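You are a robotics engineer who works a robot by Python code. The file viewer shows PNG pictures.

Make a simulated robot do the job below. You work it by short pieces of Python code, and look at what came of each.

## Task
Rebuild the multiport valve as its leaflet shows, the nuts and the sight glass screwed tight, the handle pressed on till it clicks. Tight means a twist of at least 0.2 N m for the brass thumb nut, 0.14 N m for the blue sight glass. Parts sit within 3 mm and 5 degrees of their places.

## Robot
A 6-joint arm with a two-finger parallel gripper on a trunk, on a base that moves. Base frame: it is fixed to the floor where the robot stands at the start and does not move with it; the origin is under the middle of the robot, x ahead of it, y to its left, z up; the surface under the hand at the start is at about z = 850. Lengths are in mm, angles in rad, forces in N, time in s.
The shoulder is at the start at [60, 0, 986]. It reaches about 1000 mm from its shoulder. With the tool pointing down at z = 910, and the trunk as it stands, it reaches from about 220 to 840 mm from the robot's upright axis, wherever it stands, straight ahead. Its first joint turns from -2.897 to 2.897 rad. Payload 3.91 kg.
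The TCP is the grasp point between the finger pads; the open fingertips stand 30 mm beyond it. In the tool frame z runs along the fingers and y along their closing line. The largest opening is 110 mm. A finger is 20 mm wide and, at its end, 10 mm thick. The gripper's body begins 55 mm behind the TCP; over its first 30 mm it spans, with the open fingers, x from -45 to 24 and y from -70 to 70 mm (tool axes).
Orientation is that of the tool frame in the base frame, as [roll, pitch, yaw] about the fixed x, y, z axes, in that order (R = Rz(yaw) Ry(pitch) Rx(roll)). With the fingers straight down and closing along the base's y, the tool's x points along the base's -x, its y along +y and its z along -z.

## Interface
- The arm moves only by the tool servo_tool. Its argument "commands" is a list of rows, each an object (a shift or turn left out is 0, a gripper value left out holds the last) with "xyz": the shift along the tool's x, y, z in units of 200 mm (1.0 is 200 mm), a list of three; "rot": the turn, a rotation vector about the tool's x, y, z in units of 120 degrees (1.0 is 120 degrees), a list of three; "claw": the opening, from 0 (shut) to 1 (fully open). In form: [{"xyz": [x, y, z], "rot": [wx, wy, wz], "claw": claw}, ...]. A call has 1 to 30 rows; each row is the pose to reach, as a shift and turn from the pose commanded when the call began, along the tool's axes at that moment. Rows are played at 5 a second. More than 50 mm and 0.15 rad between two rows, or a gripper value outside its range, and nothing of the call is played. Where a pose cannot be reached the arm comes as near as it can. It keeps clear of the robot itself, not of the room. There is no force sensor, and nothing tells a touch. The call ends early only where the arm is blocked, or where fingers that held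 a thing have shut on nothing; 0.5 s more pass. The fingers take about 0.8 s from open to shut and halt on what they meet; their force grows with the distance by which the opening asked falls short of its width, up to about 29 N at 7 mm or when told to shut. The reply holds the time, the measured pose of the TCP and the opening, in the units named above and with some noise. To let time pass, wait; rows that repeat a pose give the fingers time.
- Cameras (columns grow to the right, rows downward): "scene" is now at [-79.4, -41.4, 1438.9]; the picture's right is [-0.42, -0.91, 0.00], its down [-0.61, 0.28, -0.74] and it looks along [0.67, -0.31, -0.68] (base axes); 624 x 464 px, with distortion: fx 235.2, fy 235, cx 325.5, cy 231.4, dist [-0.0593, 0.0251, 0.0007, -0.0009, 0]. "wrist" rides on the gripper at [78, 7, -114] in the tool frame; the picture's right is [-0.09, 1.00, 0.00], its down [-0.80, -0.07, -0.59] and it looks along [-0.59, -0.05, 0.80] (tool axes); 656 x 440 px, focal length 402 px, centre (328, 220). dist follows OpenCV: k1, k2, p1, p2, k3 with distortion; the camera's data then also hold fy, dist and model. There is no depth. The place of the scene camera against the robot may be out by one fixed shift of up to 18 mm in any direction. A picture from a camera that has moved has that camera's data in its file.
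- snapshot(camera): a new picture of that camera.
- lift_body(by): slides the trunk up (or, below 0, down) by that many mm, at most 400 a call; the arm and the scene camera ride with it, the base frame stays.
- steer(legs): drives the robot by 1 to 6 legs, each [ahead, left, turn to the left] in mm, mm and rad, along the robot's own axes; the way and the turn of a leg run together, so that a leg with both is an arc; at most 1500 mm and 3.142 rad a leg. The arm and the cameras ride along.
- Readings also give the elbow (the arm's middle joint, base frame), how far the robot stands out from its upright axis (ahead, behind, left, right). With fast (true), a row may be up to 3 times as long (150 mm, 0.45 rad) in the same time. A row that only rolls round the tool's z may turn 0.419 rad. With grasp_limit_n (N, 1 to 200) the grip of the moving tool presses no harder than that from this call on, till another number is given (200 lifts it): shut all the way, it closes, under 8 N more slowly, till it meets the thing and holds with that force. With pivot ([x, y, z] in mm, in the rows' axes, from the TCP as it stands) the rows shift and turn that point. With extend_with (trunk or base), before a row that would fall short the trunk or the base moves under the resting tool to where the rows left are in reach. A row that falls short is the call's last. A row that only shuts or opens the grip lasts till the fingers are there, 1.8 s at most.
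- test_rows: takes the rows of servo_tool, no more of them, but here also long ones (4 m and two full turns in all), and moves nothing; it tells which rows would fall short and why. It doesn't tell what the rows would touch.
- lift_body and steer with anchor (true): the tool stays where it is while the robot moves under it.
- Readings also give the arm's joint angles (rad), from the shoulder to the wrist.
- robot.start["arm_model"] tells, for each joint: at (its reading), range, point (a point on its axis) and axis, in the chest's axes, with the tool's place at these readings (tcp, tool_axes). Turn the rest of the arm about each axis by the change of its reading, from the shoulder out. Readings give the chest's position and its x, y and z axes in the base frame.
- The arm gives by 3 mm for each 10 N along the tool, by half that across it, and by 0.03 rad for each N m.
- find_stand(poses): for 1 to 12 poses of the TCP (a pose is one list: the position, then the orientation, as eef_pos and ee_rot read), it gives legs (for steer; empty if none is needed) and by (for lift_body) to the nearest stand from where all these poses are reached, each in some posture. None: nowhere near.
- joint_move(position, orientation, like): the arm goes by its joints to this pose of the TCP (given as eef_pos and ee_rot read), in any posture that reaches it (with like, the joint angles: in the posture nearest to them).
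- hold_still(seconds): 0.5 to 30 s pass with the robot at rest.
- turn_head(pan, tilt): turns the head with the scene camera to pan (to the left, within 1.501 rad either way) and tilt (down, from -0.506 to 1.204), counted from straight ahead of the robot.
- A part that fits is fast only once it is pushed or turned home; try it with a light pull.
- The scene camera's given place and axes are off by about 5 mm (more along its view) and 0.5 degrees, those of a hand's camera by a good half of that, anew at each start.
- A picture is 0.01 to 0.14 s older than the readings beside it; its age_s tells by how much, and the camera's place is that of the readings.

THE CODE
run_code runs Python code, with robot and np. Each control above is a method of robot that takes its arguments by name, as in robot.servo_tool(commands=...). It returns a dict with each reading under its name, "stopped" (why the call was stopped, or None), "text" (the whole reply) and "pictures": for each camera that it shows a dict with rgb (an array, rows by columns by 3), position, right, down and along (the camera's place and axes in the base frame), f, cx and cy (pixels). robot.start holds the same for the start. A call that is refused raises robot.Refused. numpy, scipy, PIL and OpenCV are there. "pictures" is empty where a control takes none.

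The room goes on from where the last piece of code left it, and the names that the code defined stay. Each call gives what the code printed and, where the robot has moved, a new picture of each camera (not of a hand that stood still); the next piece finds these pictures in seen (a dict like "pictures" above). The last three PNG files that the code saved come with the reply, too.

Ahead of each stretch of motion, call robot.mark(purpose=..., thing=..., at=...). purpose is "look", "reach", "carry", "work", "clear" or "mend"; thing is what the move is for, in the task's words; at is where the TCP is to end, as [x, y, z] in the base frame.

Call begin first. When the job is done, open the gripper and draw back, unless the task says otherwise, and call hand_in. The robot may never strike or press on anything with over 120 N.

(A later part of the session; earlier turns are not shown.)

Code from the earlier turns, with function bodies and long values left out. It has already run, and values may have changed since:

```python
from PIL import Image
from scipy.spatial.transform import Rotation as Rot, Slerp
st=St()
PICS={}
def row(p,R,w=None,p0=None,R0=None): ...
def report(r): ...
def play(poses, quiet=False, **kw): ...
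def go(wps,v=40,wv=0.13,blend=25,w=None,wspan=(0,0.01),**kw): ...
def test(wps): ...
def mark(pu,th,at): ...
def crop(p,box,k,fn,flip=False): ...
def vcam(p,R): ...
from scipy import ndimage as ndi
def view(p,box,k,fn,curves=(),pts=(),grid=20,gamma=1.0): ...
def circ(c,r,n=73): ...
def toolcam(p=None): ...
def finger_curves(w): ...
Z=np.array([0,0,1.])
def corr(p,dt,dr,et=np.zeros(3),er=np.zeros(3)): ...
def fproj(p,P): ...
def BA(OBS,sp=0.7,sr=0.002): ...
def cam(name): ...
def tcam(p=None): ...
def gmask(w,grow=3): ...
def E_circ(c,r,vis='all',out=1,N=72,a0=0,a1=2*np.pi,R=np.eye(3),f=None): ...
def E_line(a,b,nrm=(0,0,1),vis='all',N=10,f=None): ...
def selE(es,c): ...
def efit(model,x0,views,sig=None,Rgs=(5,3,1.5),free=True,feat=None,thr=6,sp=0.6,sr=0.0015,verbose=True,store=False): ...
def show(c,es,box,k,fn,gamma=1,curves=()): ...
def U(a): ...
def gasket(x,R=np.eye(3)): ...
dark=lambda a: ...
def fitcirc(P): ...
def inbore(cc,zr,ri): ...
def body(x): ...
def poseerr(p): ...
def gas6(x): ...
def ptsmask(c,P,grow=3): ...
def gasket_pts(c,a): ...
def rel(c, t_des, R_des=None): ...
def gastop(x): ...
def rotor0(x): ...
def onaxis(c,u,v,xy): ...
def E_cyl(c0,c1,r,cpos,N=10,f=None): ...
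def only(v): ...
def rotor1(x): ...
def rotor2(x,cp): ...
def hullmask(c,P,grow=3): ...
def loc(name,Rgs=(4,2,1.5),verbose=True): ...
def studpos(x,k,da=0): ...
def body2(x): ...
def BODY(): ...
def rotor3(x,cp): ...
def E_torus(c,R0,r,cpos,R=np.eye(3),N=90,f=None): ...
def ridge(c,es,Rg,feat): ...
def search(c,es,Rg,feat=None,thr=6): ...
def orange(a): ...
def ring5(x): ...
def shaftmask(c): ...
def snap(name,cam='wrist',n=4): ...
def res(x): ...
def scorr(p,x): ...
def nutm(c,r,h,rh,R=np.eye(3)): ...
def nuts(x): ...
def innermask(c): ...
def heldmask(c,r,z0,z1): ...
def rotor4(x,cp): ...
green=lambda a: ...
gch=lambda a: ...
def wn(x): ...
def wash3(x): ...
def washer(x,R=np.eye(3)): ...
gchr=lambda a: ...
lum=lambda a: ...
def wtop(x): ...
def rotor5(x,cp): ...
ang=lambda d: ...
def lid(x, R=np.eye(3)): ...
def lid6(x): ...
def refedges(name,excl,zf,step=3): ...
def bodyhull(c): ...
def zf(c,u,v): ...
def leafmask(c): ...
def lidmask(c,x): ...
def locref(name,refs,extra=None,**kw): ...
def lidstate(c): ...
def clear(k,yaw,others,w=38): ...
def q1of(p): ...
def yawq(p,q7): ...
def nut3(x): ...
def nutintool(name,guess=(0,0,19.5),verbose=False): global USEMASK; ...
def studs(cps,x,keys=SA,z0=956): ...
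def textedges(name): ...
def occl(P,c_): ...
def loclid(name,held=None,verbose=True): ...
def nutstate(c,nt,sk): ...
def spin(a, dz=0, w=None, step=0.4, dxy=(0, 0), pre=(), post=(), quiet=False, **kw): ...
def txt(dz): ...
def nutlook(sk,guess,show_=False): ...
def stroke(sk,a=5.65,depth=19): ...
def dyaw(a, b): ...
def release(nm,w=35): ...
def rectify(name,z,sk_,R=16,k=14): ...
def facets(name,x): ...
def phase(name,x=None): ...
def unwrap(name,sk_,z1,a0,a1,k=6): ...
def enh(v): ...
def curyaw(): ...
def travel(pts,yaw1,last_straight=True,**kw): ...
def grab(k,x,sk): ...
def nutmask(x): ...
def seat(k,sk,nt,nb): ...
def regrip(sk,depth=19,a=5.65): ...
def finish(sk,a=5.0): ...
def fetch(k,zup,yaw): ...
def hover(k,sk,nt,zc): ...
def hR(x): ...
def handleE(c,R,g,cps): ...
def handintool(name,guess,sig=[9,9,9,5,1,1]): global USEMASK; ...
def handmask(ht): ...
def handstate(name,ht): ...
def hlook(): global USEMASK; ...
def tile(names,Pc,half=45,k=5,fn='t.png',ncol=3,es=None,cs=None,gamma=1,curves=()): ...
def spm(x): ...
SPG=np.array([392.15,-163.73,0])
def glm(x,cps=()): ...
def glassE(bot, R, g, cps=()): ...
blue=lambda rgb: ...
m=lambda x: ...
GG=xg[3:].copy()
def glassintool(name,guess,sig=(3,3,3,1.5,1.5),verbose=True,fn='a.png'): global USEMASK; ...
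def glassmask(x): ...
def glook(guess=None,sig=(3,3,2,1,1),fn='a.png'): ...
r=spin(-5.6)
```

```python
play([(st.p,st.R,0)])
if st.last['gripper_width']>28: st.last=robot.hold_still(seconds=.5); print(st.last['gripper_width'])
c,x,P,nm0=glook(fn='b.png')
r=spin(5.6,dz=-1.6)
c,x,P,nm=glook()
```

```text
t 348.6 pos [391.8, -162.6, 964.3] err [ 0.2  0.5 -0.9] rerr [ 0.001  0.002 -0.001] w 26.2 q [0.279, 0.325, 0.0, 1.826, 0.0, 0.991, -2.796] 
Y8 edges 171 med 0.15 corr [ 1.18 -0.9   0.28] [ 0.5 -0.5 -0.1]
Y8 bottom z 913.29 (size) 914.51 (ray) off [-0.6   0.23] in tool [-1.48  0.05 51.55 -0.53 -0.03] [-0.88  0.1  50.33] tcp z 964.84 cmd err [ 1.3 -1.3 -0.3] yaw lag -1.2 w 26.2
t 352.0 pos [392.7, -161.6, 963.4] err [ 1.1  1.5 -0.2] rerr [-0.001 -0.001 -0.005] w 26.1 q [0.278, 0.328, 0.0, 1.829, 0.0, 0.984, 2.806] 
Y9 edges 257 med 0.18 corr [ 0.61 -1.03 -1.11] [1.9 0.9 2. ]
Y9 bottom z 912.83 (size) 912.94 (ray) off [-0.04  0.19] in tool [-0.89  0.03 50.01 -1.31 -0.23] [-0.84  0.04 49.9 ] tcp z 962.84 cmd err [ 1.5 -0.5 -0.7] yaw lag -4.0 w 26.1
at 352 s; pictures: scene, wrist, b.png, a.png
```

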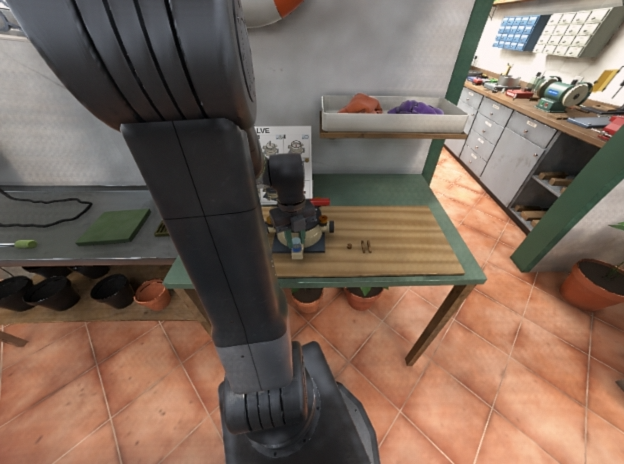

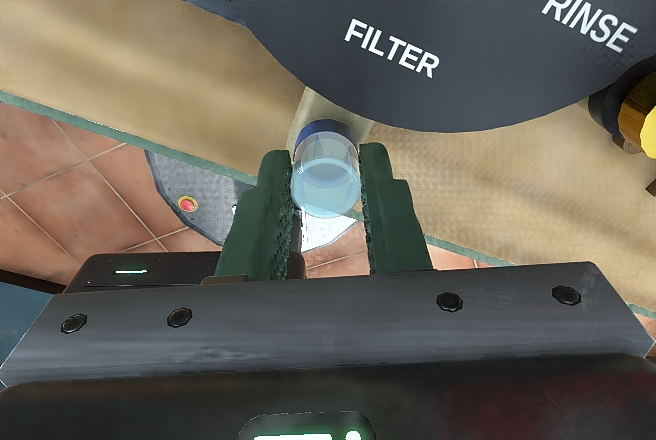

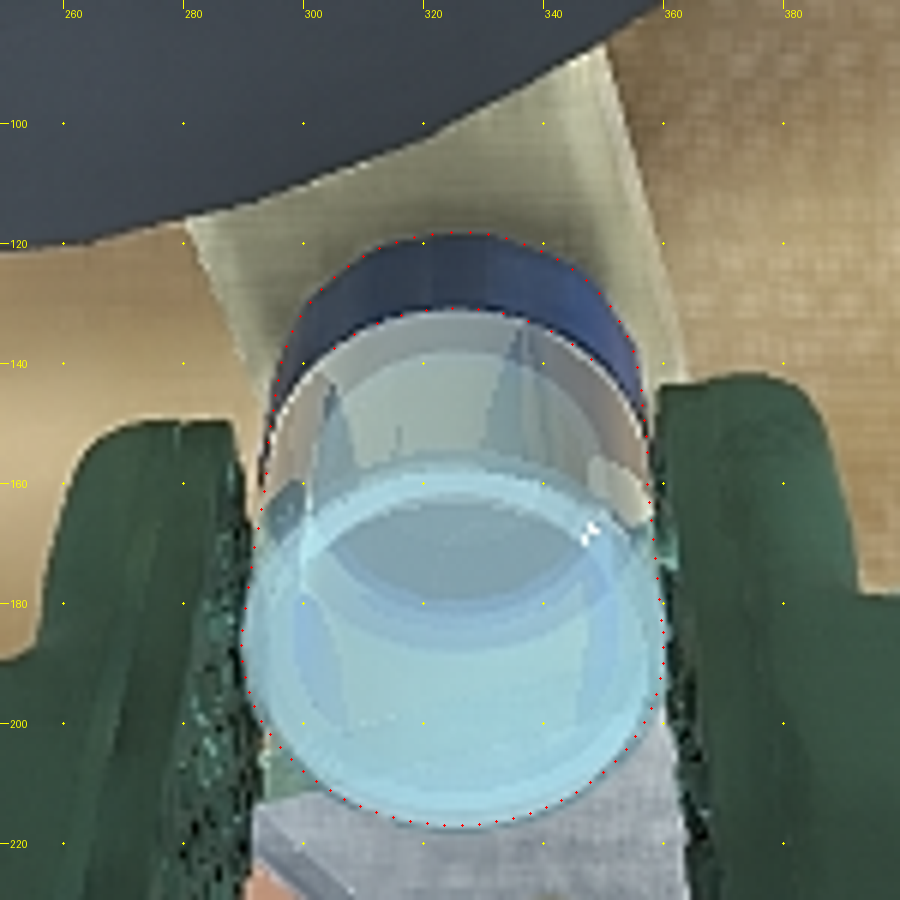

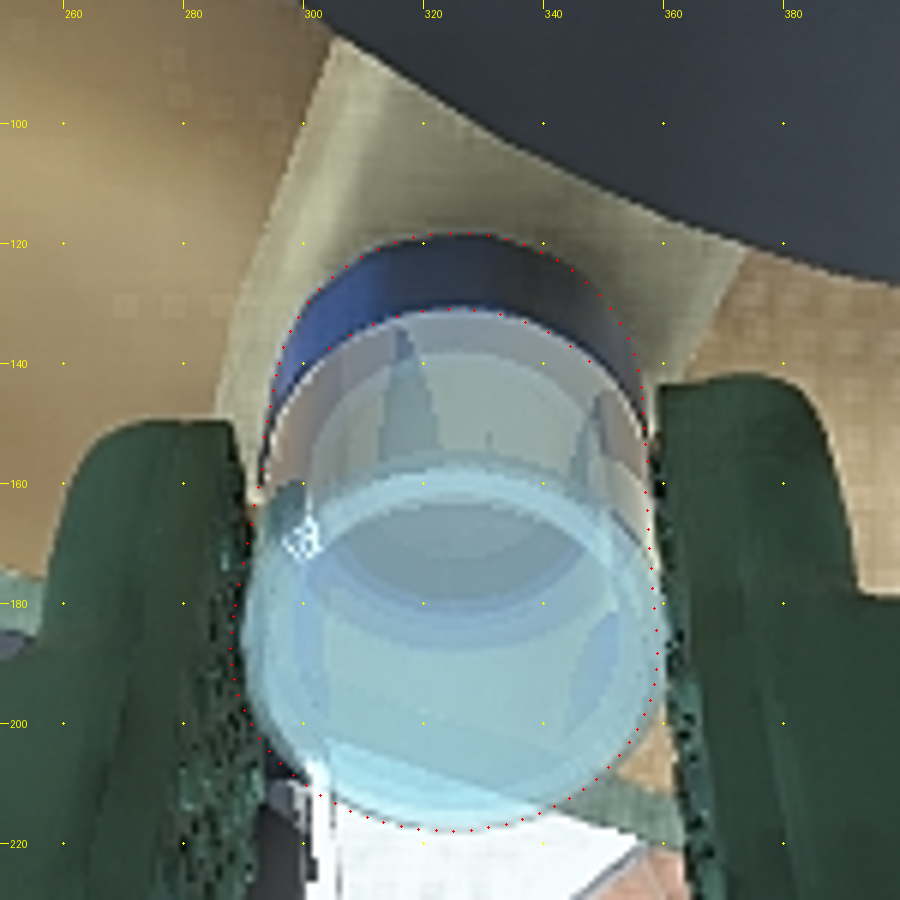

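```python
GX={}
def gphase(nm,N=(12,14,16,18,20),guess=(-.5,0,51,0,0),verbose=True):
    x=glassintool(nm,guess,sig=(3,3,1,.3,.3),verbose=False,fn=None); GX[nm]=x; T=tcam(); img=PICS[nm]['rgb'].astype(float)
    A=np.radians(np.arange(-72,72.1,1)); Uu=np.c_[np.cos(A),np.sin(A),0*A]
    def samp(P):
        uv=fproj(T,P.reshape(-1,3)); return np.stack([ndi.map_coordinates(img[...,k],[uv[:,1],uv[:,0]],order=3) for k in range(3)],-1).reshape(P.shape[:-1]+(3,))
    rr=np.arange(-1.2,1.21,.05); S=samp(x[:3]+(GG[0]+rr)[:,None,None]*Uu[None])[...,:2].mean(-1)
    g=np.maximum(np.diff(S,axis=0),0)**2; e=(g*((rr[1:]+rr[:-1])/2)[:,None]).sum(0)/g.sum(0); e-=np.polyval(np.polyfit(A,e,4),A)
    hh=np.arange(-2,14,.25); Bd=samp(x[:3]+GG[0]*Uu[None]-hh[:,None,None]*np.array([0,0,1.]))
    out={}
    for k in N:
        z=(e*np.exp(1j*k*A)).mean()*2; out[k]=(round(abs(z),3),round(np.degrees(np.angle(z))/k%(360/k),1))
    if verbose: print(nm,out)
    return np.clip(255*(np.clip(Bd,0,255)/255)**.7,0,255).astype(np.uint8),out
ims=[gphase(f'Y{i}')[0] for i in range(1,10)]
Image.fromarray(np.vstack(ims)).resize((145*6,64*9*2),Image.BICUBIC).save('a.png')
```

```text
Y1 {12: (np.float64(0.079), np.float64(21.1)), 14: (np.float64(0.046), np.float64(19.0)), 16: (np.float64(0.02), np.float64(5.9)), 18: (np.float64(0.039), np.float64(15.5)), 20: (np.float64(0.027), np.float64(15.4))}
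Y2 {12: (np.float64(0.088), np.float64(22.0)), 14: (np.float64(0.041), np.float64(19.7)), 16: (np.float64(0.025), np.float64(6.1)), 18: (np.float64(0.04), np.float64(16.0)), 20: (np.float64(0.039), np.float64(13.7))}
Y3 {12: (np.float64(0.047), np.float64(24.2)), 14: (np.float64(0.041), np.float64(21.2)), 16: (np.float64(0.01), np.float64(20.9)), 18: (np.float64(0.094), np.float64(18.2)), 20: (np.float64(0.019), np.float64(13.4))}
Y4 {12: (np.float64(0.127), np.float64(21.2)), 14: (np.float64(0.063), np.float64(19.0)), 16: (np.float64(0.031), np.float64(5.4)), 18: (np.float64(0.033), np.float64(15.7)), 20: (np.float64(0.029), np.float64(13.3))}
Y5 {12: (np.float64(0.121), np.float64(22.0)), 14: (np.float64(0.047), np.float64(17.7)), 16: (np.float64(0.021), np.float64(7.2)), 18: (np.float64(0.035), np.float64(17.1)), 20: (np.float64(0.018), np.float64(18.0))}
Y6 {12: (np.float64(0.094), np.float64(21.1)), 14: (np.float64(0.056), np.float64(20.0)), 16: (np.float64(0.028), np.float64(3.8)), 18: (np.float64(0.032), np.float64(16.7)), 20: (np.float64(0.022), np.float64(14.5))}
Y7 {12: (np.float64(0.144), np.float64(16.2)), 14: (np.float64(0.044), np.float64(5.1)), 16: (np.float64(0.093), np.float64(21.3)), 18: (np.float64(0.075), np.float64(12.5)), 20: (np.float64(0.044), np.float64(2.5))}
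Y8 {12: (np.float64(0.101), np.float64(14.6)), 14: (np.float64(0.031), np.float64(3.7)), 16: (np.float64(0.039), np.float64(22.4)), 18: (np.float64(0.053), np.float64(12.5)), 20: (np.float64(0.036), np.float64(17.1))}
Y9 {12: (np.float64(0.107), np.float64(12.8)), 14: (np.float64(0.016), np.float64(12.3)), 16: (np.float64(0.047), np.float64(0.8)), 18: (np.float64(0.026), np.float64(10.3)), 20: (np.float64(0.032), np.float64(15.5))}
at 352 s; pictures: a.png
```

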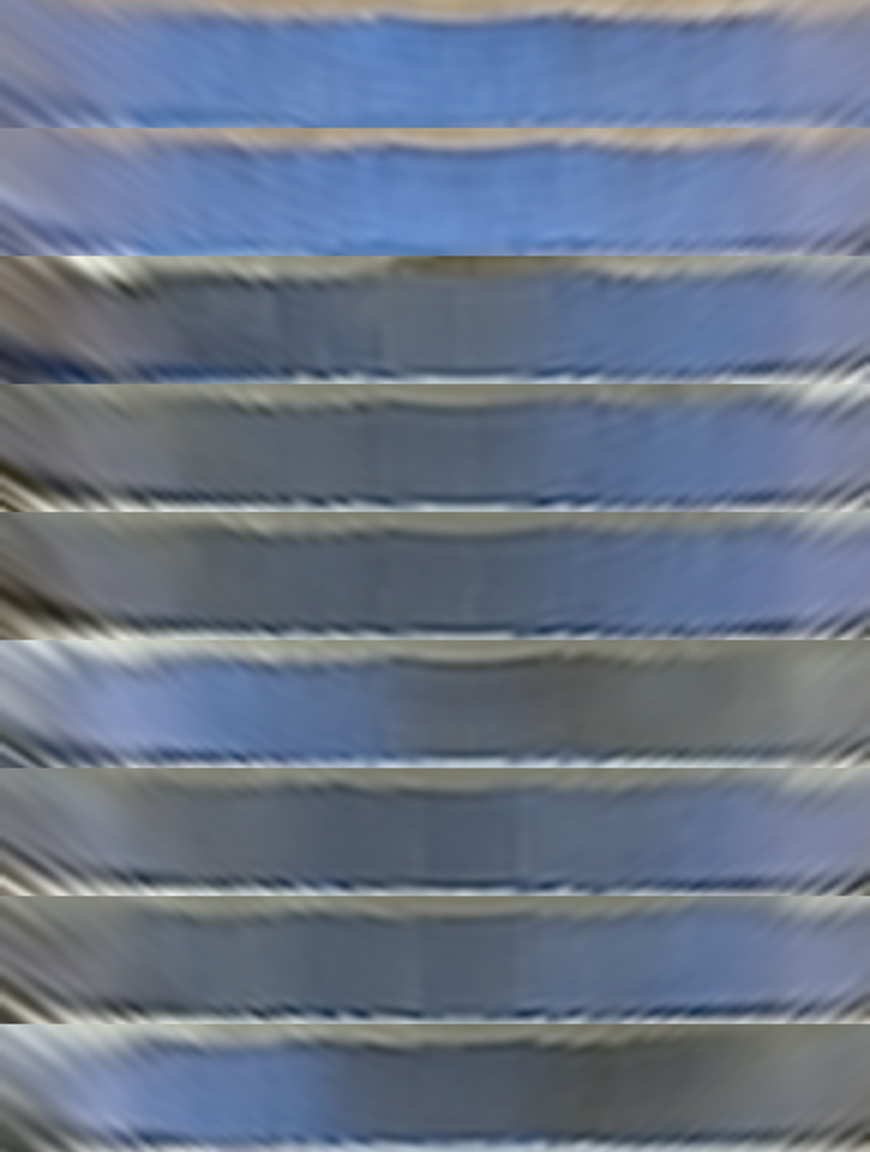

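```python
r=spin(-5.0,dz=1.0,dxy=(-.7,.2),pre=[{'claw':34.5/110}])
c,x,P,nm=glook(sig=(3,3,1.5,.4,.4),guess=(0,0,51,0,0)); gphase(nm,(12,))
```

```text
t 355.8 pos [390.6, -162.0, 964.0] err [-0.3  0.9 -0.6] rerr [ 0.002  0.001 -0.001] w 34.5 q [0.279, 0.323, 0.0, 1.827, 0.003, 0.991, -2.199] 
Y10 edges 206 med 0.13 corr [ 0.94 -1.31  0.73] [ 1. -1. -3.]
Y10 bottom z 912.69 (size) 912.62 (ray) off [-0.4  -0.13] in tool [ 0.25 -0.46 52.49 -0.23 -0.04] [ 0.22 -0.46 52.56] tcp z 965.18 cmd err [ 0.4 -1.1  0.6] yaw lag -0.9 w 34.5
Y10 {12: (np.float64(0.086), np.float64(0.5))}
at 356 s; pictures: scene, wrist, a.png
```

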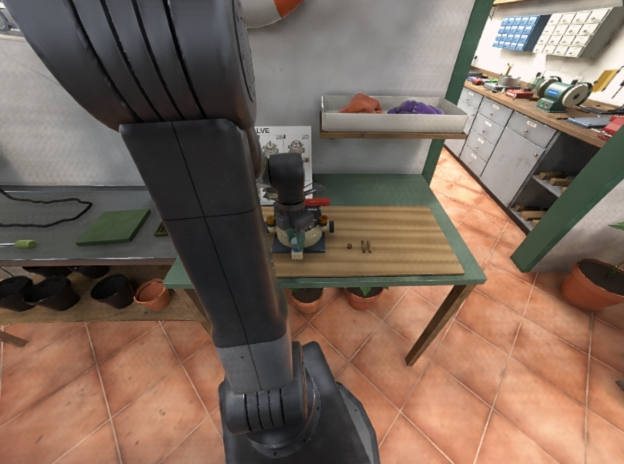

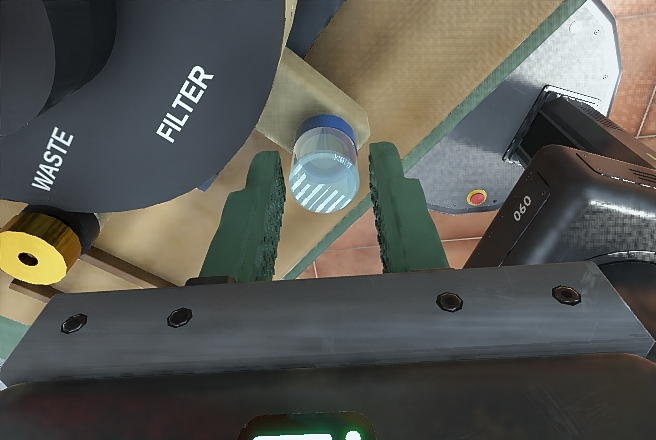

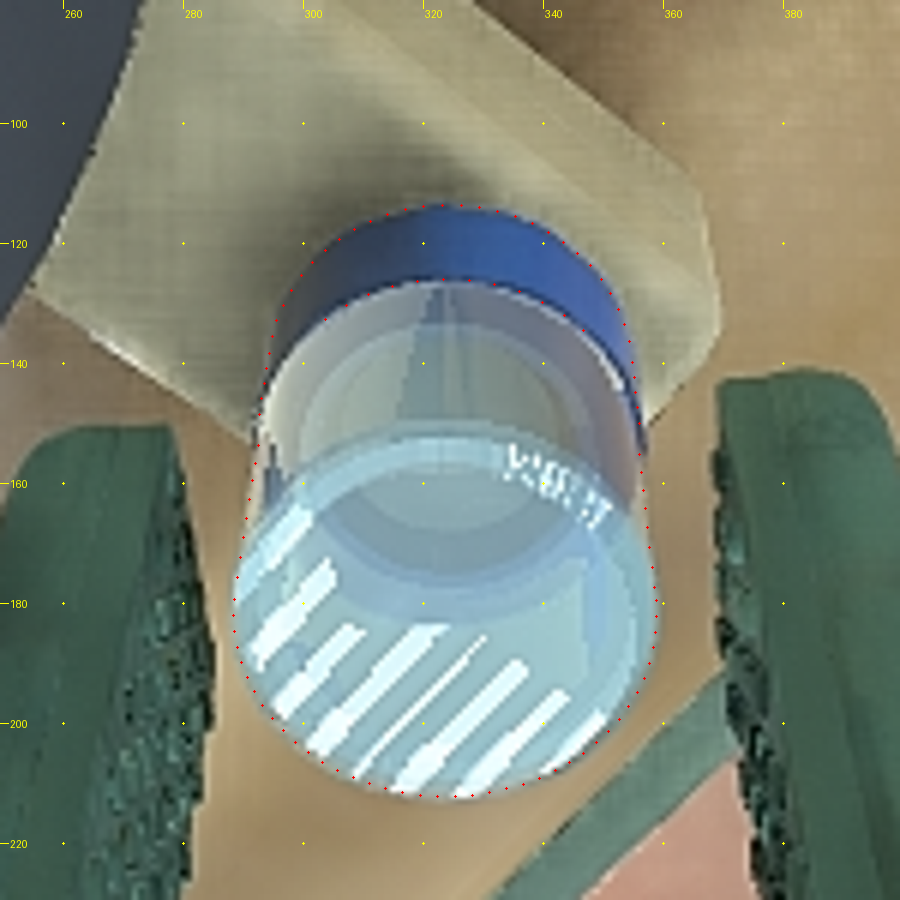

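```python
play([(st.p-Z*.8,st.R,0)])
if st.last['gripper_width']>28: st.last=robot.hold_still(seconds=.5); print(st.last['gripper_width'])
c,x,P,nm0=glook(sig=(3,3,1.5,.4,.4),fn='b.png'); gphase(nm0,(12,))
r=spin(2.8,step=.3)
c,x,P,nm=glook(sig=(3,3,1.5,.4,.4)); gphase(nm,(12,))
```

```text
t 356.5 pos [392.3, -162.0, 963.2] err [ 1.4  0.9 -0.6] rerr [ 0.005 -0.002  0.002] w 25.9 q [0.283, 0.325, 0.0, 1.829, 0.007, 0.986, -2.206] 
Y11 edges 212 med 0.12 corr [-0.21 -1.68  0.9 ] [ 0.9 -0.3  0.5]
Y11 bottom z 912.15 (size) 912.70 (ray) off [-0.37  0.18] in tool [-0.63  0.19 51.55 -0.75  0.17] [-0.36  0.21 51.  ] tcp z 963.70 cmd err [ 1.2 -1.5 -0.1] yaw lag 1.9 w 25.9
Y11 {12: (np.float64(0.075), np.float64(2.6))}
t 359.1 pos [392.0, -162.7, 962.7] err [ 1.1  0.2 -1.1] rerr [-0.004 -0.003 -0.001] w 25.4 q [0.276, 0.325, 0.0, 1.834, -0.003, 0.977, 0.607] 
Y12 edges 37 med 0.16 corr [-0.   -0.55 -0.07] [-1.   0.8  1. ]
Y12 bottom z 912.95 (size) 911.68 (ray) off [-0.37  0.5 ] in tool [ 0.02  0.19 49.97 -0.46  0.23] [-0.6   0.13 51.24] tcp z 962.92 cmd err [ 0.7 -0.3 -0.8] yaw lag -0.8 w 25.4
Y12 {12: (np.float64(0.1), np.float64(0.6))}
at 359 s; pictures: scene, wrist, b.png, a.png
```

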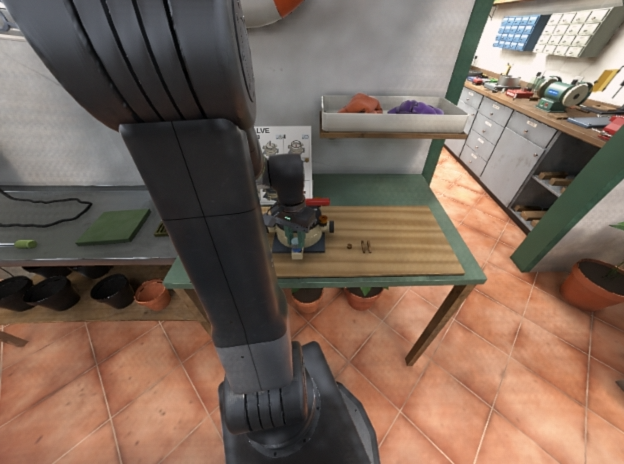

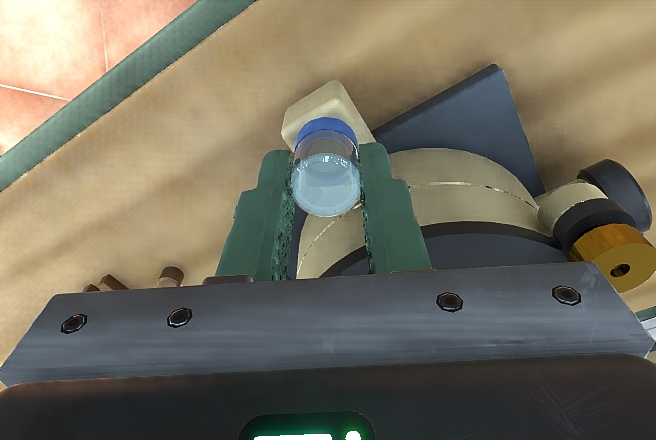

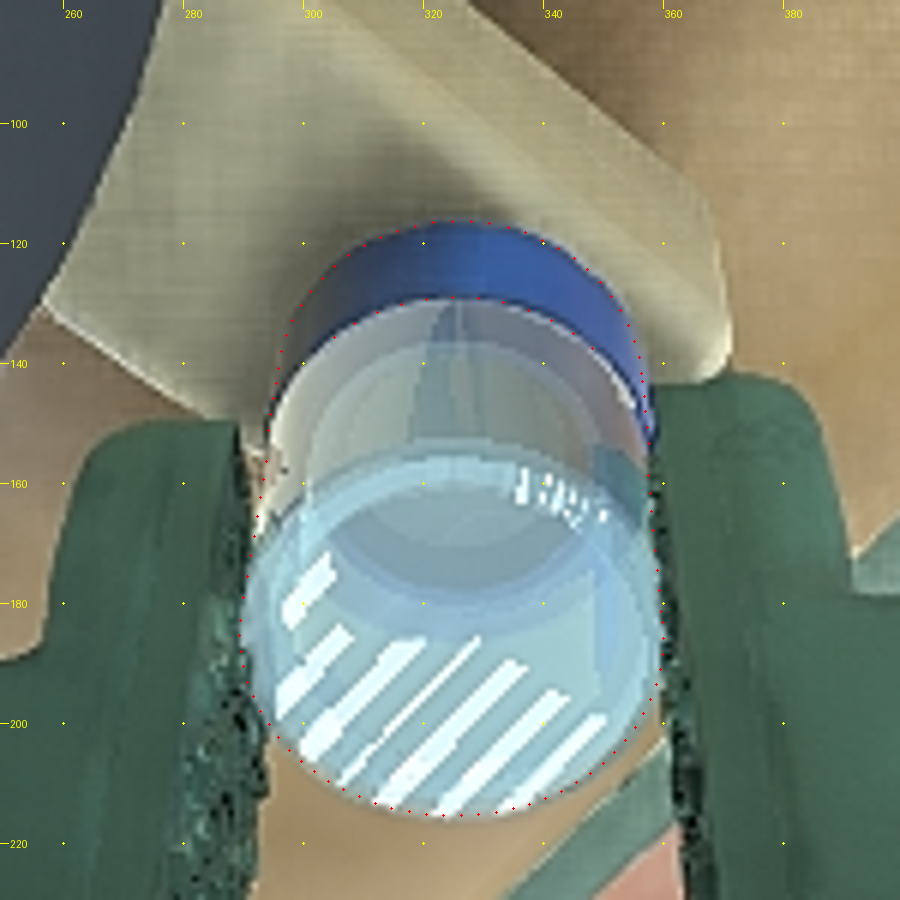

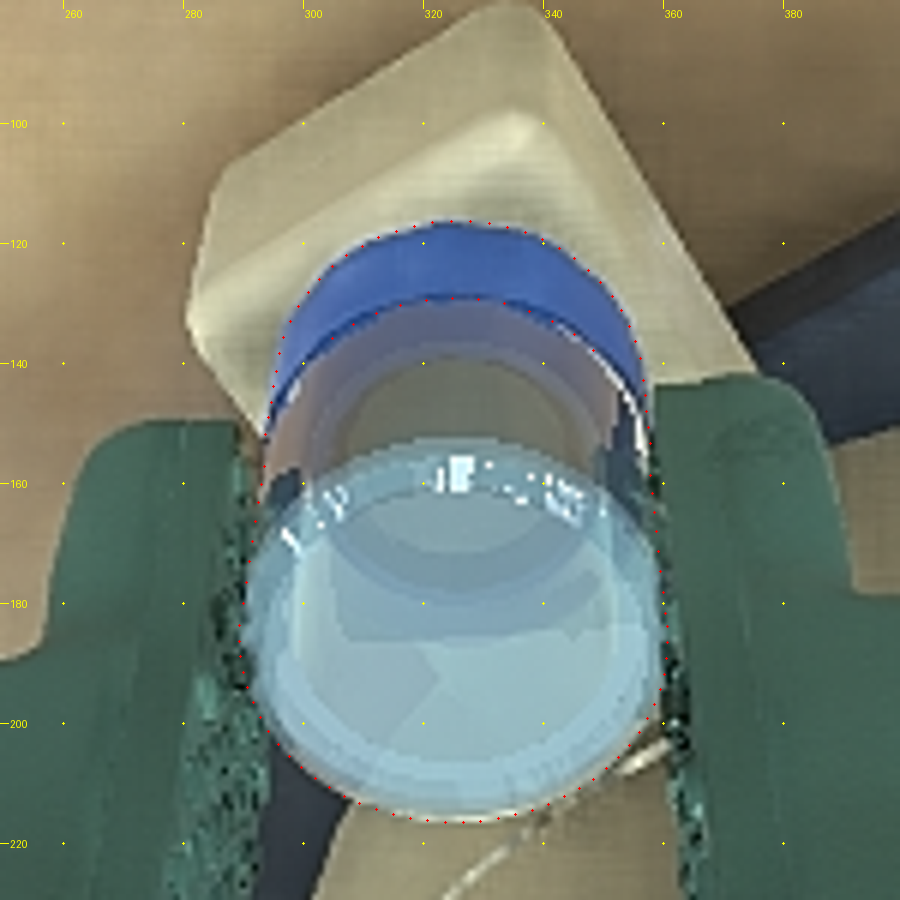

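```python
r=spin(1.85,step=.3)
c,x,P,nm=glook(sig=(3,3,1.5,.4,.4)); gphase(nm,(12,))
```

```text
t 361.0 pos [391.2, -163.2, 961.6] err [ 0.3 -0.3 -2.2] rerr [-0.002  0.003 -0.003] w 25.4 q [0.278, 0.328, 0.0, 1.831, -0.003, 0.984, 2.457] 
Y13 edges 271 med 0.12 corr [ 0.87 -0.14 -0.42] [1.4 1.1 0.6]
Y13 bottom z 910.24 (size) 911.18 (ray) off [-0.49  0.02] in tool [-0.67  0.02 51.7  -0.36  0.23] [-0.22  0.06 50.76] tcp z 961.94 cmd err [ 1.7 -0.6 -1.8] yaw lag -2.1 w 25.4
Y13 {12: (np.float64(0.095), np.float64(28.8))}
at 361 s; pictures: scene, wrist, a.png
```

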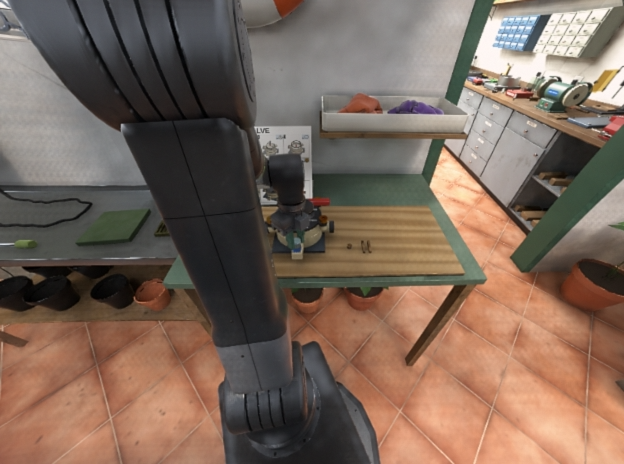

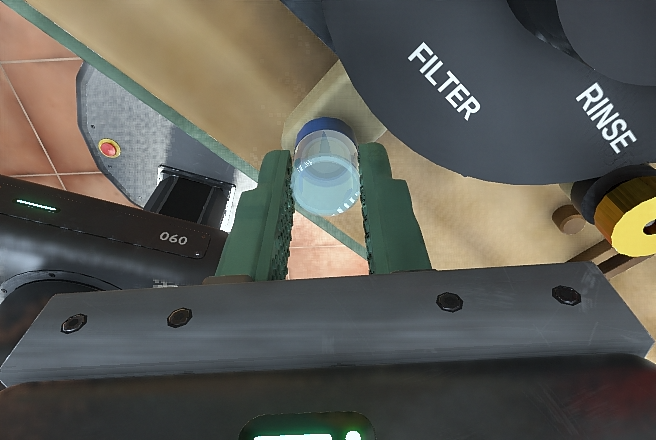

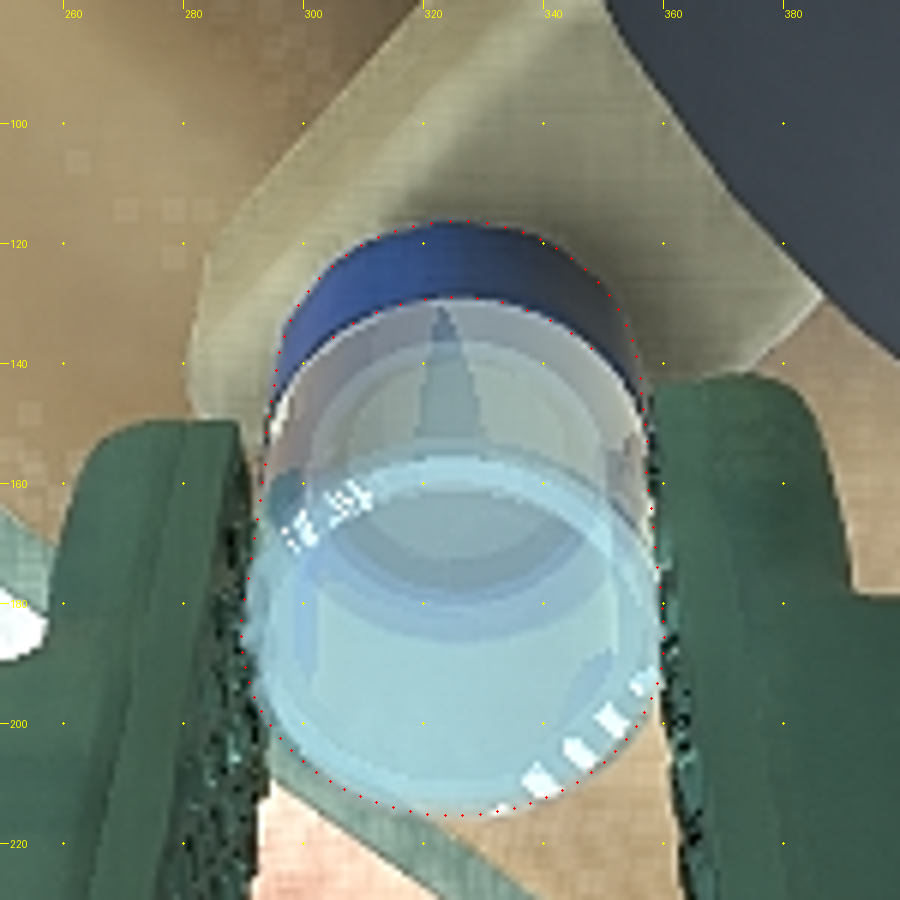

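```python
r=spin(-5.2,dxy=(-.7,.3),pre=[{'claw':34.5/110}])
c,x,P,nm=glook(sig=(3,3,1.5,.4,.4),guess=(0,0,52,0,0),fn=None); gphase(nm,(12,),guess=x)
assert np.abs(x[:2]).max()<2.5
play([(st.p-Z*.8,st.R,0)])
if st.last['gripper_width']>28: st.last=robot.hold_still(seconds=.5); print(st.last['gripper_width'])
c,x,P,nm0=glook(sig=(3,3,1.5,.4,.4),fn='b.png'); gphase(nm0,(12,),guess=x)
r=spin(2.4,step=.3)
c,x,P,nm=glook(sig=(3,3,1.5,.4,.4)); gphase(nm,(12,),guess=x)
```

```text
t 364.9 pos [390.7, -162.5, 963.4] err [ 0.5  0.1 -0.4] rerr [ 0.001 -0.002  0.001] w 34.5 q [0.279, 0.323, 0.0, 1.831, 0.0, 0.988, -2.749] 
Y14 edges 190 med 0.17 corr [ 0.68 -1.22  0.45] [ 0.7 -0.6  0.8]
Y14 bottom z 910.20 (size) 911.07 (ray) off [-0.24  0.34] in tool [ 0.1  -0.47 53.65 -0.01 -0.17] [ 0.51 -0.43 52.79] tcp z 963.86 cmd err [ 1.3 -1.2  0.1] yaw lag 1.0 w 34.5
Y14 {12: (np.float64(0.057), np.float64(28.4))}
t 366.6 pos [390.6, -162.1, 963.0] err [0.4 0.5 0. ] rerr [ 0.003 -0.001  0.001] w 25.7 q [0.281, 0.325, 0.0, 1.831, 0.003, 0.988, -2.752] 
Y15 edges 192 med 0.17 corr [ 1.2  -1.23 -0.09] [ 0.5 -0.2  0.6]
Y15 bottom z 910.06 (size) 911.14 (ray) off [-0.38  0.35] in tool [ 0.1  -0.05 53.54 -0.24 -0.01] [ 0.61 -0.   52.47] tcp z 963.60 cmd err [ 1.5 -1.   0.6] yaw lag 0.8 w 25.7
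Y15 {12: (np.float64(0.062), np.float64(28.8))}
t 368.8 pos [393.6, -162.8, 963.1] err [ 3.4 -0.2  0.1] rerr [-0.002 -0.005 -0.005] w 25.7 q [0.278, 0.325, 0.0, 1.833, -0.002, 0.977, -0.339] 
Y16 edges 33 med 0.13 corr [-0.56 -0.18  0.09] [-0.6  0.2 -0. ]
Y16 bottom z 912.08 (size) 910.69 (ray) off [-0.67  0.1 ] in tool [ 1.05  0.13 51.21 -0.17 -0.04] [ 0.39  0.07 52.6 ] tcp z 963.30 cmd err [ 2.1 -1.   0.3] yaw lag -5.4 w 25.7
Y16 {12: (np.float64(0.095), np.float64(28.3))}
at 369 s; pictures: scene, wrist, b.png, a.png
```

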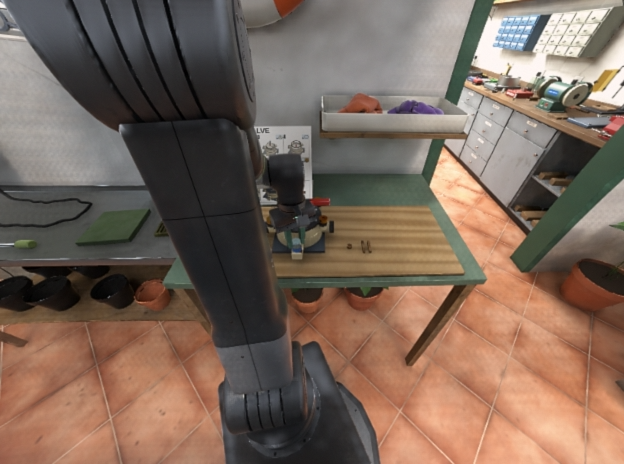

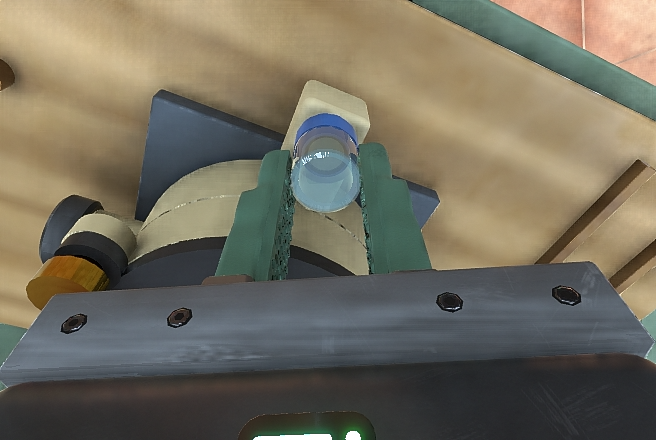

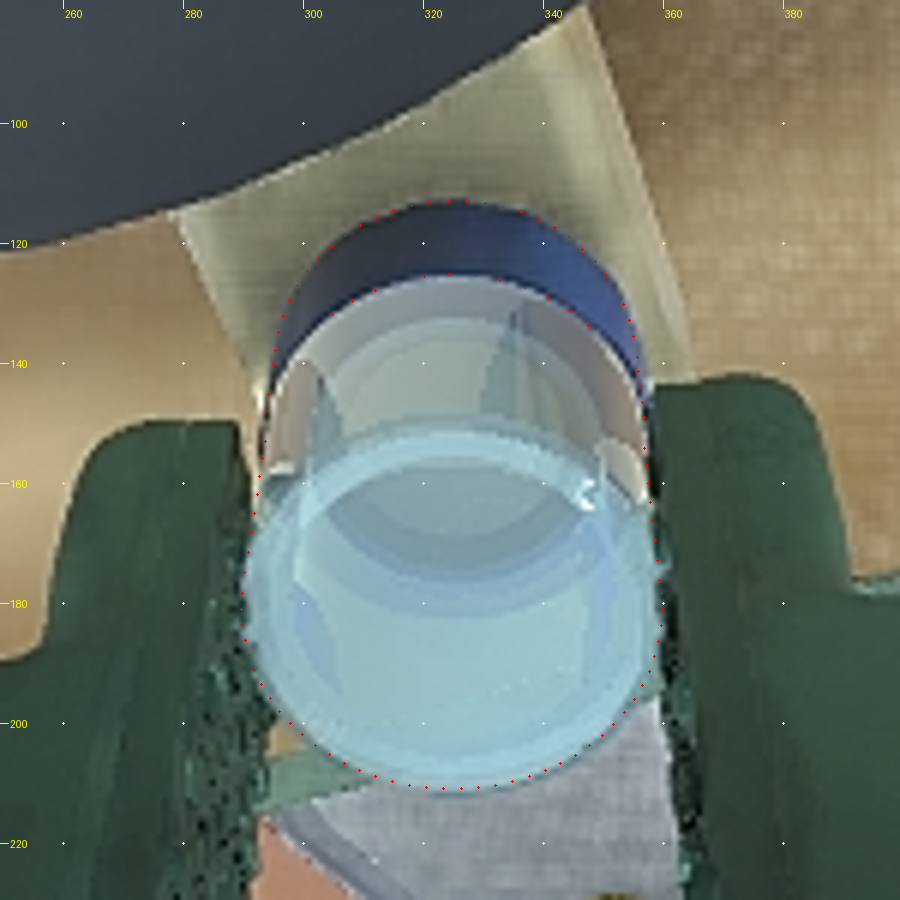

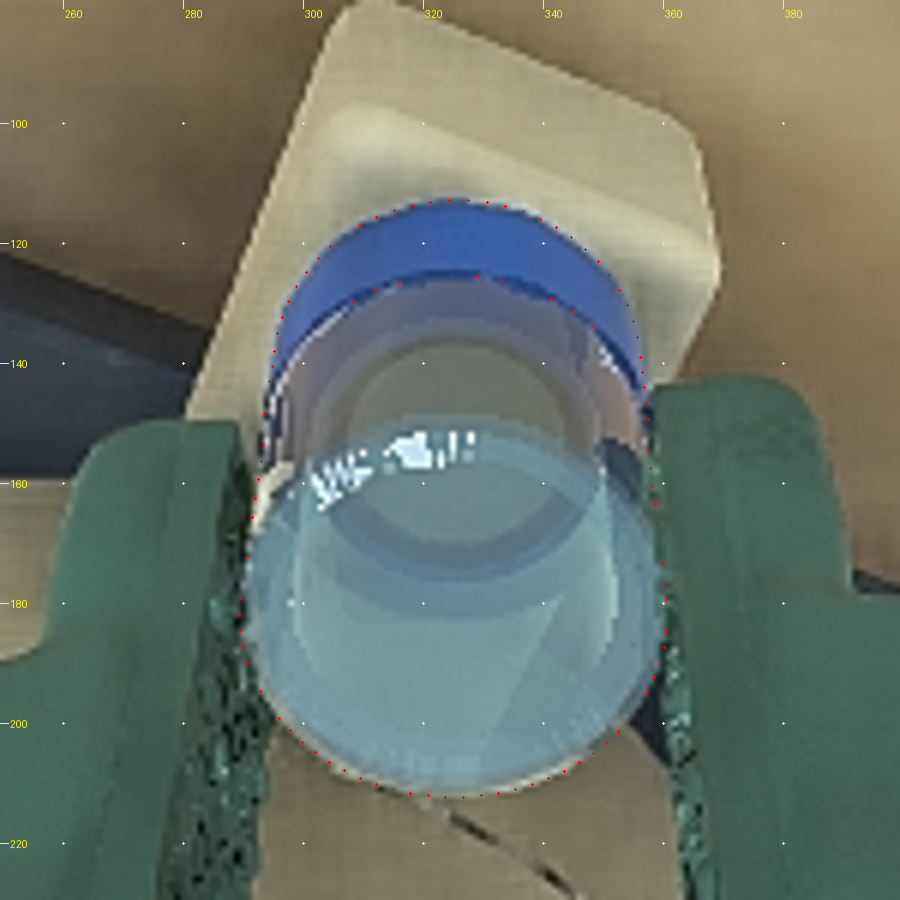

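```python
r=spin(2.85,step=.3,dz=-.5)
c,x,P,nm=glook(sig=(3,3,1.5,.4,.4)); gphase(nm,(12,),guess=x)
```

```text
t 371.3 pos [389.9, -162.1, 962.7] err [-0.3  0.5  0.2] rerr [-0.001 -0.002  0.005] w 26.4 q [0.278, 0.325, 0.0, 1.833, 0.0, 0.981, 2.496] 
Y17 edges 268 med 0.11 corr [ 1.27 -0.97  0.02] [0.8 0.6 0.3]
Y17 bottom z 909.38 (size) 910.17 (ray) off [-0.42  0.09] in tool [-0.63 -0.2  53.    0.03 -0.14] [-0.24 -0.16 52.21] tcp z 962.39 cmd err [ 2.2 -1.  -0.1] yaw lag 6.4 w 26.4
Y17 {12: (np.float64(0.1), np.float64(20.0))}
at 371 s; pictures: scene, wrist, a.png
```

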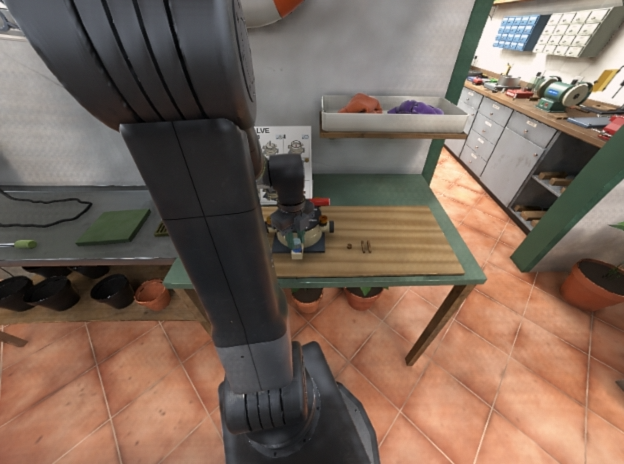

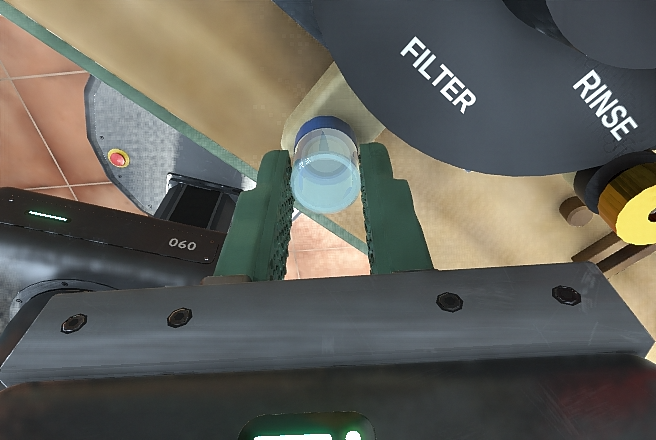

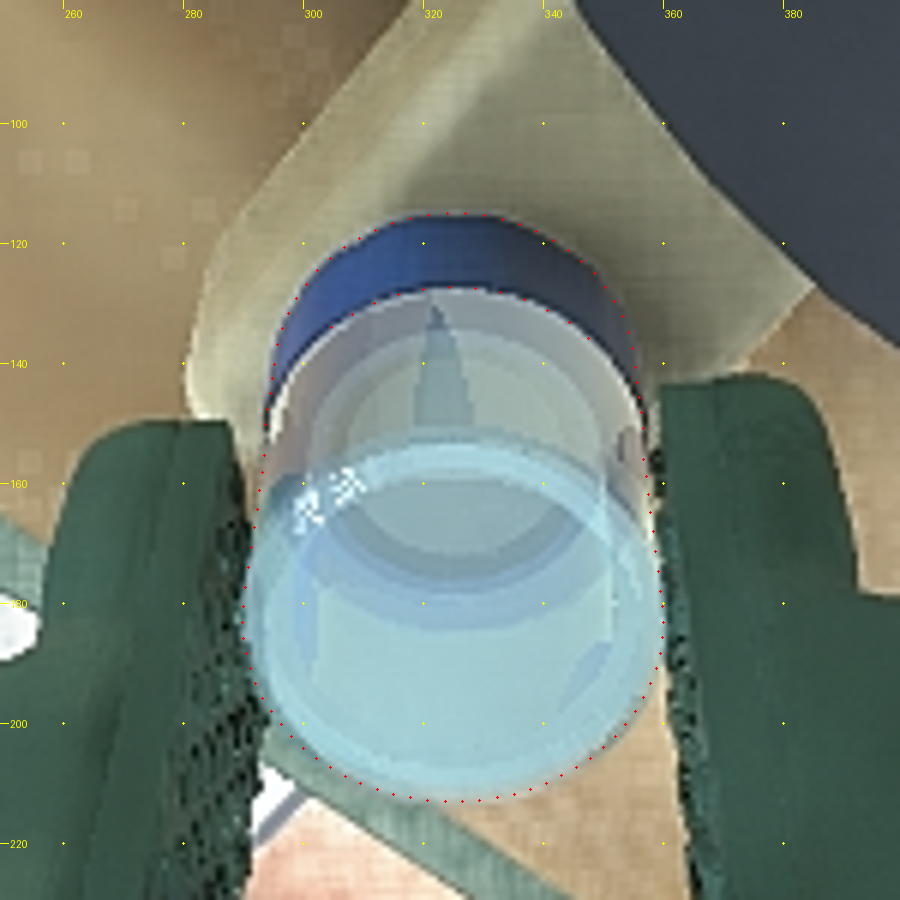

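```python
r=spin(.26,step=.15)
c,x,P,nm=glook(sig=(3,3,1.5,.4,.4)); gphase(nm,(12,),guess=x)
mark('clear','blue sight glass',SPG+Z*1060)
tq=release(nm,35); gphase(nm+'r',(12,),guess=x)
c2=loclid(nm+'r',glassmask(x)); print(poseerr(PICS[nm]),poseerr(PICS[nm+'r']))
```

```text
t 372.1 pos [390.5, -162.8, 961.7] err [ 0.3 -0.2 -0.8] rerr [-0.004  0.001  0.002] w 25.9 q [0.278, 0.323, 0.0, 1.836, -0.003, 0.981, 2.763] 
Y18 edges 262 med 0.14 corr [ 0.59 -1.2   0.04] [1.3 0.4 0.6]
Y18 bottom z 909.82 (size) 910.37 (ray) off [-0.26  0.28] in tool [ 0.53 -0.21 52.65 -0.35 -0.11] [ 0.79 -0.18 52.11] tcp z 962.47 cmd err [ 1.2 -1.1  0. ] yaw lag 2.5 w 25.9
Y18 {12: (np.float64(0.106), np.float64(2.9))}
release: spring-back 3.1 mrad -> 0.10 N m dq7 0.003 shift [-0.37  1.06  0.33]
Y18r {12: (np.float64(0.108), np.float64(2.0))}
Y18r edges 259 med 0.13 corr [ 0.89 -1.16 -0.73] [ 0.7  0.7 -1.3]
(array([ 0.64,  0.15, -0.02]), array([-3. , -0.5,  2.5])) (array([0.06, 1.29, 1.38]), array([-1.5,  0.3,  0.4]))
at 373 s; pictures: scene, wrist, a.png
```

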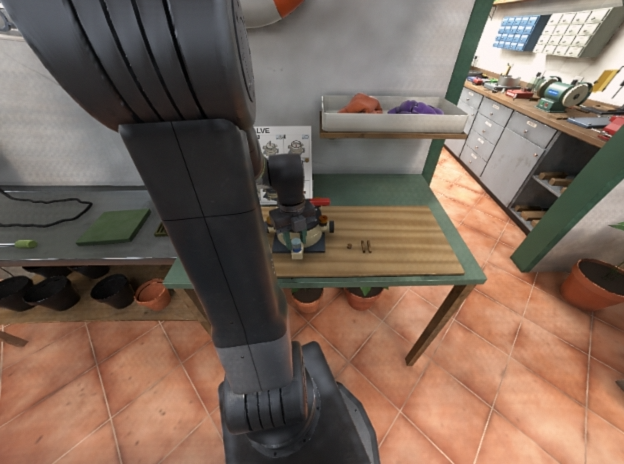

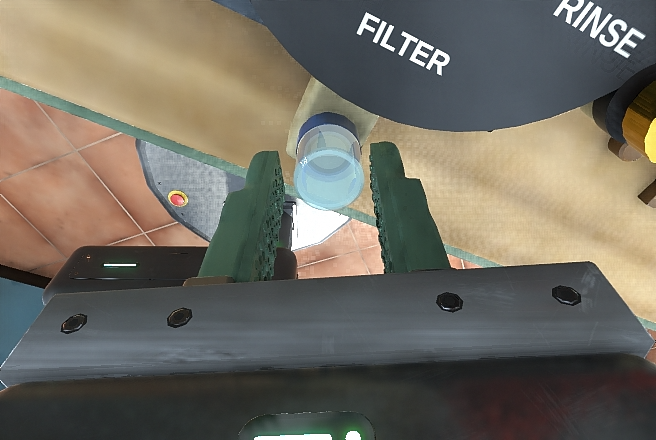

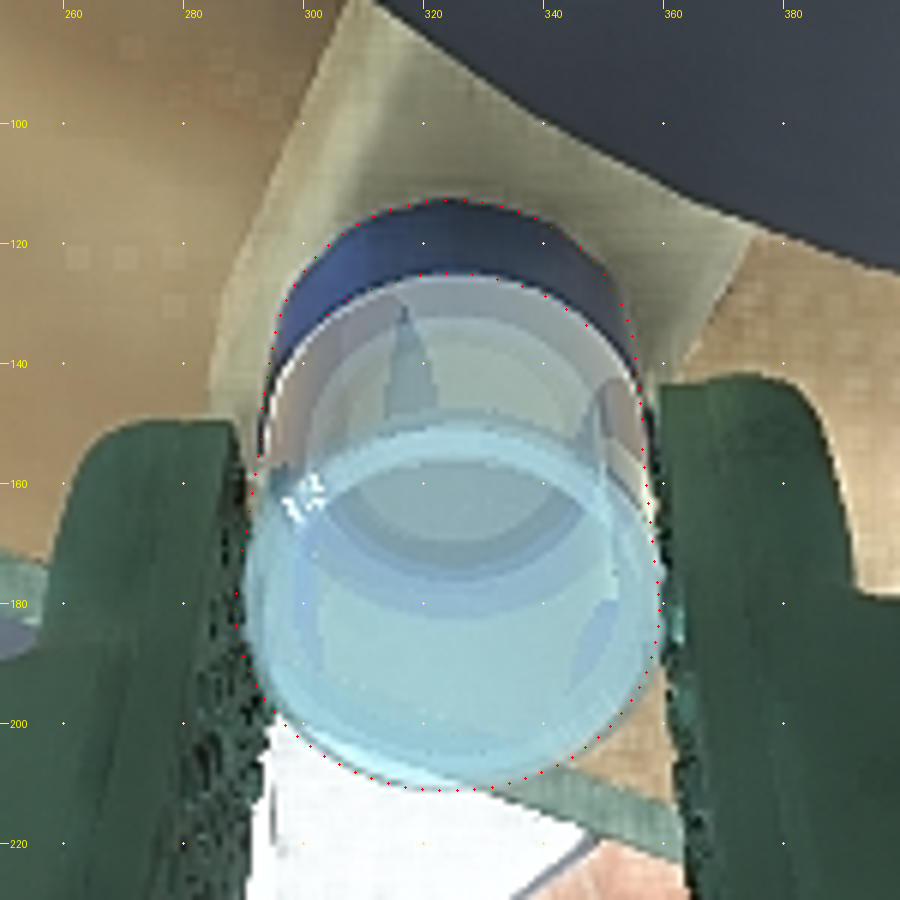

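```python
mark('work','blue sight glass',SPG+Z*962)
r=spin(-1.05,dxy=(0,-.4),quiet=True)
play([(st.p,st.R,0)],grasp_limit_n=200)
if st.last['gripper_width']>28: st.last=robot.hold_still(seconds=.5); print(st.last['gripper_width'])
c,x,P,nm0=glook(sig=(3,3,1.5,.4,.4),fn=None); gphase(nm0,(12,),guess=x)
r=spin(1.05,step=.22)
PICS['Yraw']=r['pictures'].get('wrist')
c,x,P,nm=glook(sig=(3,3,1.5,.4,.4)); gphase(nm,(12,),guess=x)
mark('clear','blue sight glass',SPG+Z*1060)
tq=release(nm,35); gphase(nm+'r',(12,),guess=x)
c2=loclid(nm+'r',glassmask(x)); print(poseerr(PICS[nm]),poseerr(PICS[nm+'r']))
for v in ['Y%d'%i for i in range(4,21)]+['Y18r',nm+'r']:
    cc=cam(v); print(v, 'true yaw lag mrad %.1f'%(1e3*Rot.from_matrix(cc['Rt']@PICS[v]['cR'].T).as_rotvec()[2]))
```

```text
t 374.9 pos [390.6, -163.0, 962.7] err [ 0.4 -0.   0.2] rerr [-0.003 -0.004  0.003] w 25.7 q [0.279, 0.325, 0.0, 1.836, -0.002, 0.976, 1.71] 
Y19 edges 193 med 0.17 corr [ 1.49 -0.59 -0.02] [-0.9  1.6  1.2]
Y19 bottom z 909.94 (size) 910.59 (ray) off [-0.36 -0.16] in tool [-0.1  -0.12 52.74 -0.15 -0.14] [ 0.21 -0.09 52.09] tcp z 962.68 cmd err [ 1.7 -0.6  0.2] yaw lag 3.9 w 25.7
Y19 {12: (np.float64(0.104), np.float64(3.1))}
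t 376.6 pos [390.3, -162.6, 962.9] err [0.1 0.4 0.4] rerr [-0.    -0.001  0.007] w 25.7 q [0.279, 0.325, 0.0, 1.834, 0.0, 0.981, 2.754] 
Y20 edges 265 med 0.15 corr [ 0.97 -0.74 -0.22] [ 1.   0.7 -0.8]
Y20 bottom z 909.74 (size) 910.42 (ray) off [-0.32  0.28] in tool [ 0.65 -0.19 52.37 -0.57 -0.12] [ 0.97 -0.16 51.69] tcp z 962.11 cmd err [ 1.  -0.8 -0.3] yaw lag 7.7 w 25.7
Y20 {12: (np.float64(0.112), np.float64(3.2))}
release: spring-back 4.4 mrad -> 0.15 N m dq7 0.006 shift [ 0.65 -0.58  0.67]
Y20r {12: (np.float64(0.106), np.float64(1.5))}
Y20r edges 265 med 0.15 corr [ 0.86 -0.62 -1.05] [ 1.3  0.8 -0.8]
(array([ 0.07, -0.06, -0.13]), array([ 0.1, -0.8,  7.7])) (array([ 0.9 , -0.71,  1.46]), array([0.6, 1.3, 2.4]))
Y4 true yaw lag mrad -0.8
Y5 true yaw lag mrad -1.3
Y6 true yaw lag mrad 4.4
Y7 true yaw lag mrad 6.4
Y8 true yaw lag mrad -1.3
Y9 true yaw lag mrad -2.0
Y10 true yaw lag mrad -3.9
Y11 true yaw lag mrad 2.4
Y12 true yaw lag mrad 0.2
Y13 true yaw lag mrad -1.5
Y14 true yaw lag mrad 1.8
Y15 true yaw lag mrad 1.4
Y16 true yaw lag mrad -5.4
Y17 true yaw lag mrad 6.7
Y18 true yaw lag mrad 3.2
Y19 true yaw lag mrad 5.1
Y20 true yaw lag mrad 6.9
Y18r true yaw lag mrad -0.9
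Y20r true yaw lag mrad 1.6
at 377 s; pictures: scene, wrist, a.png
```

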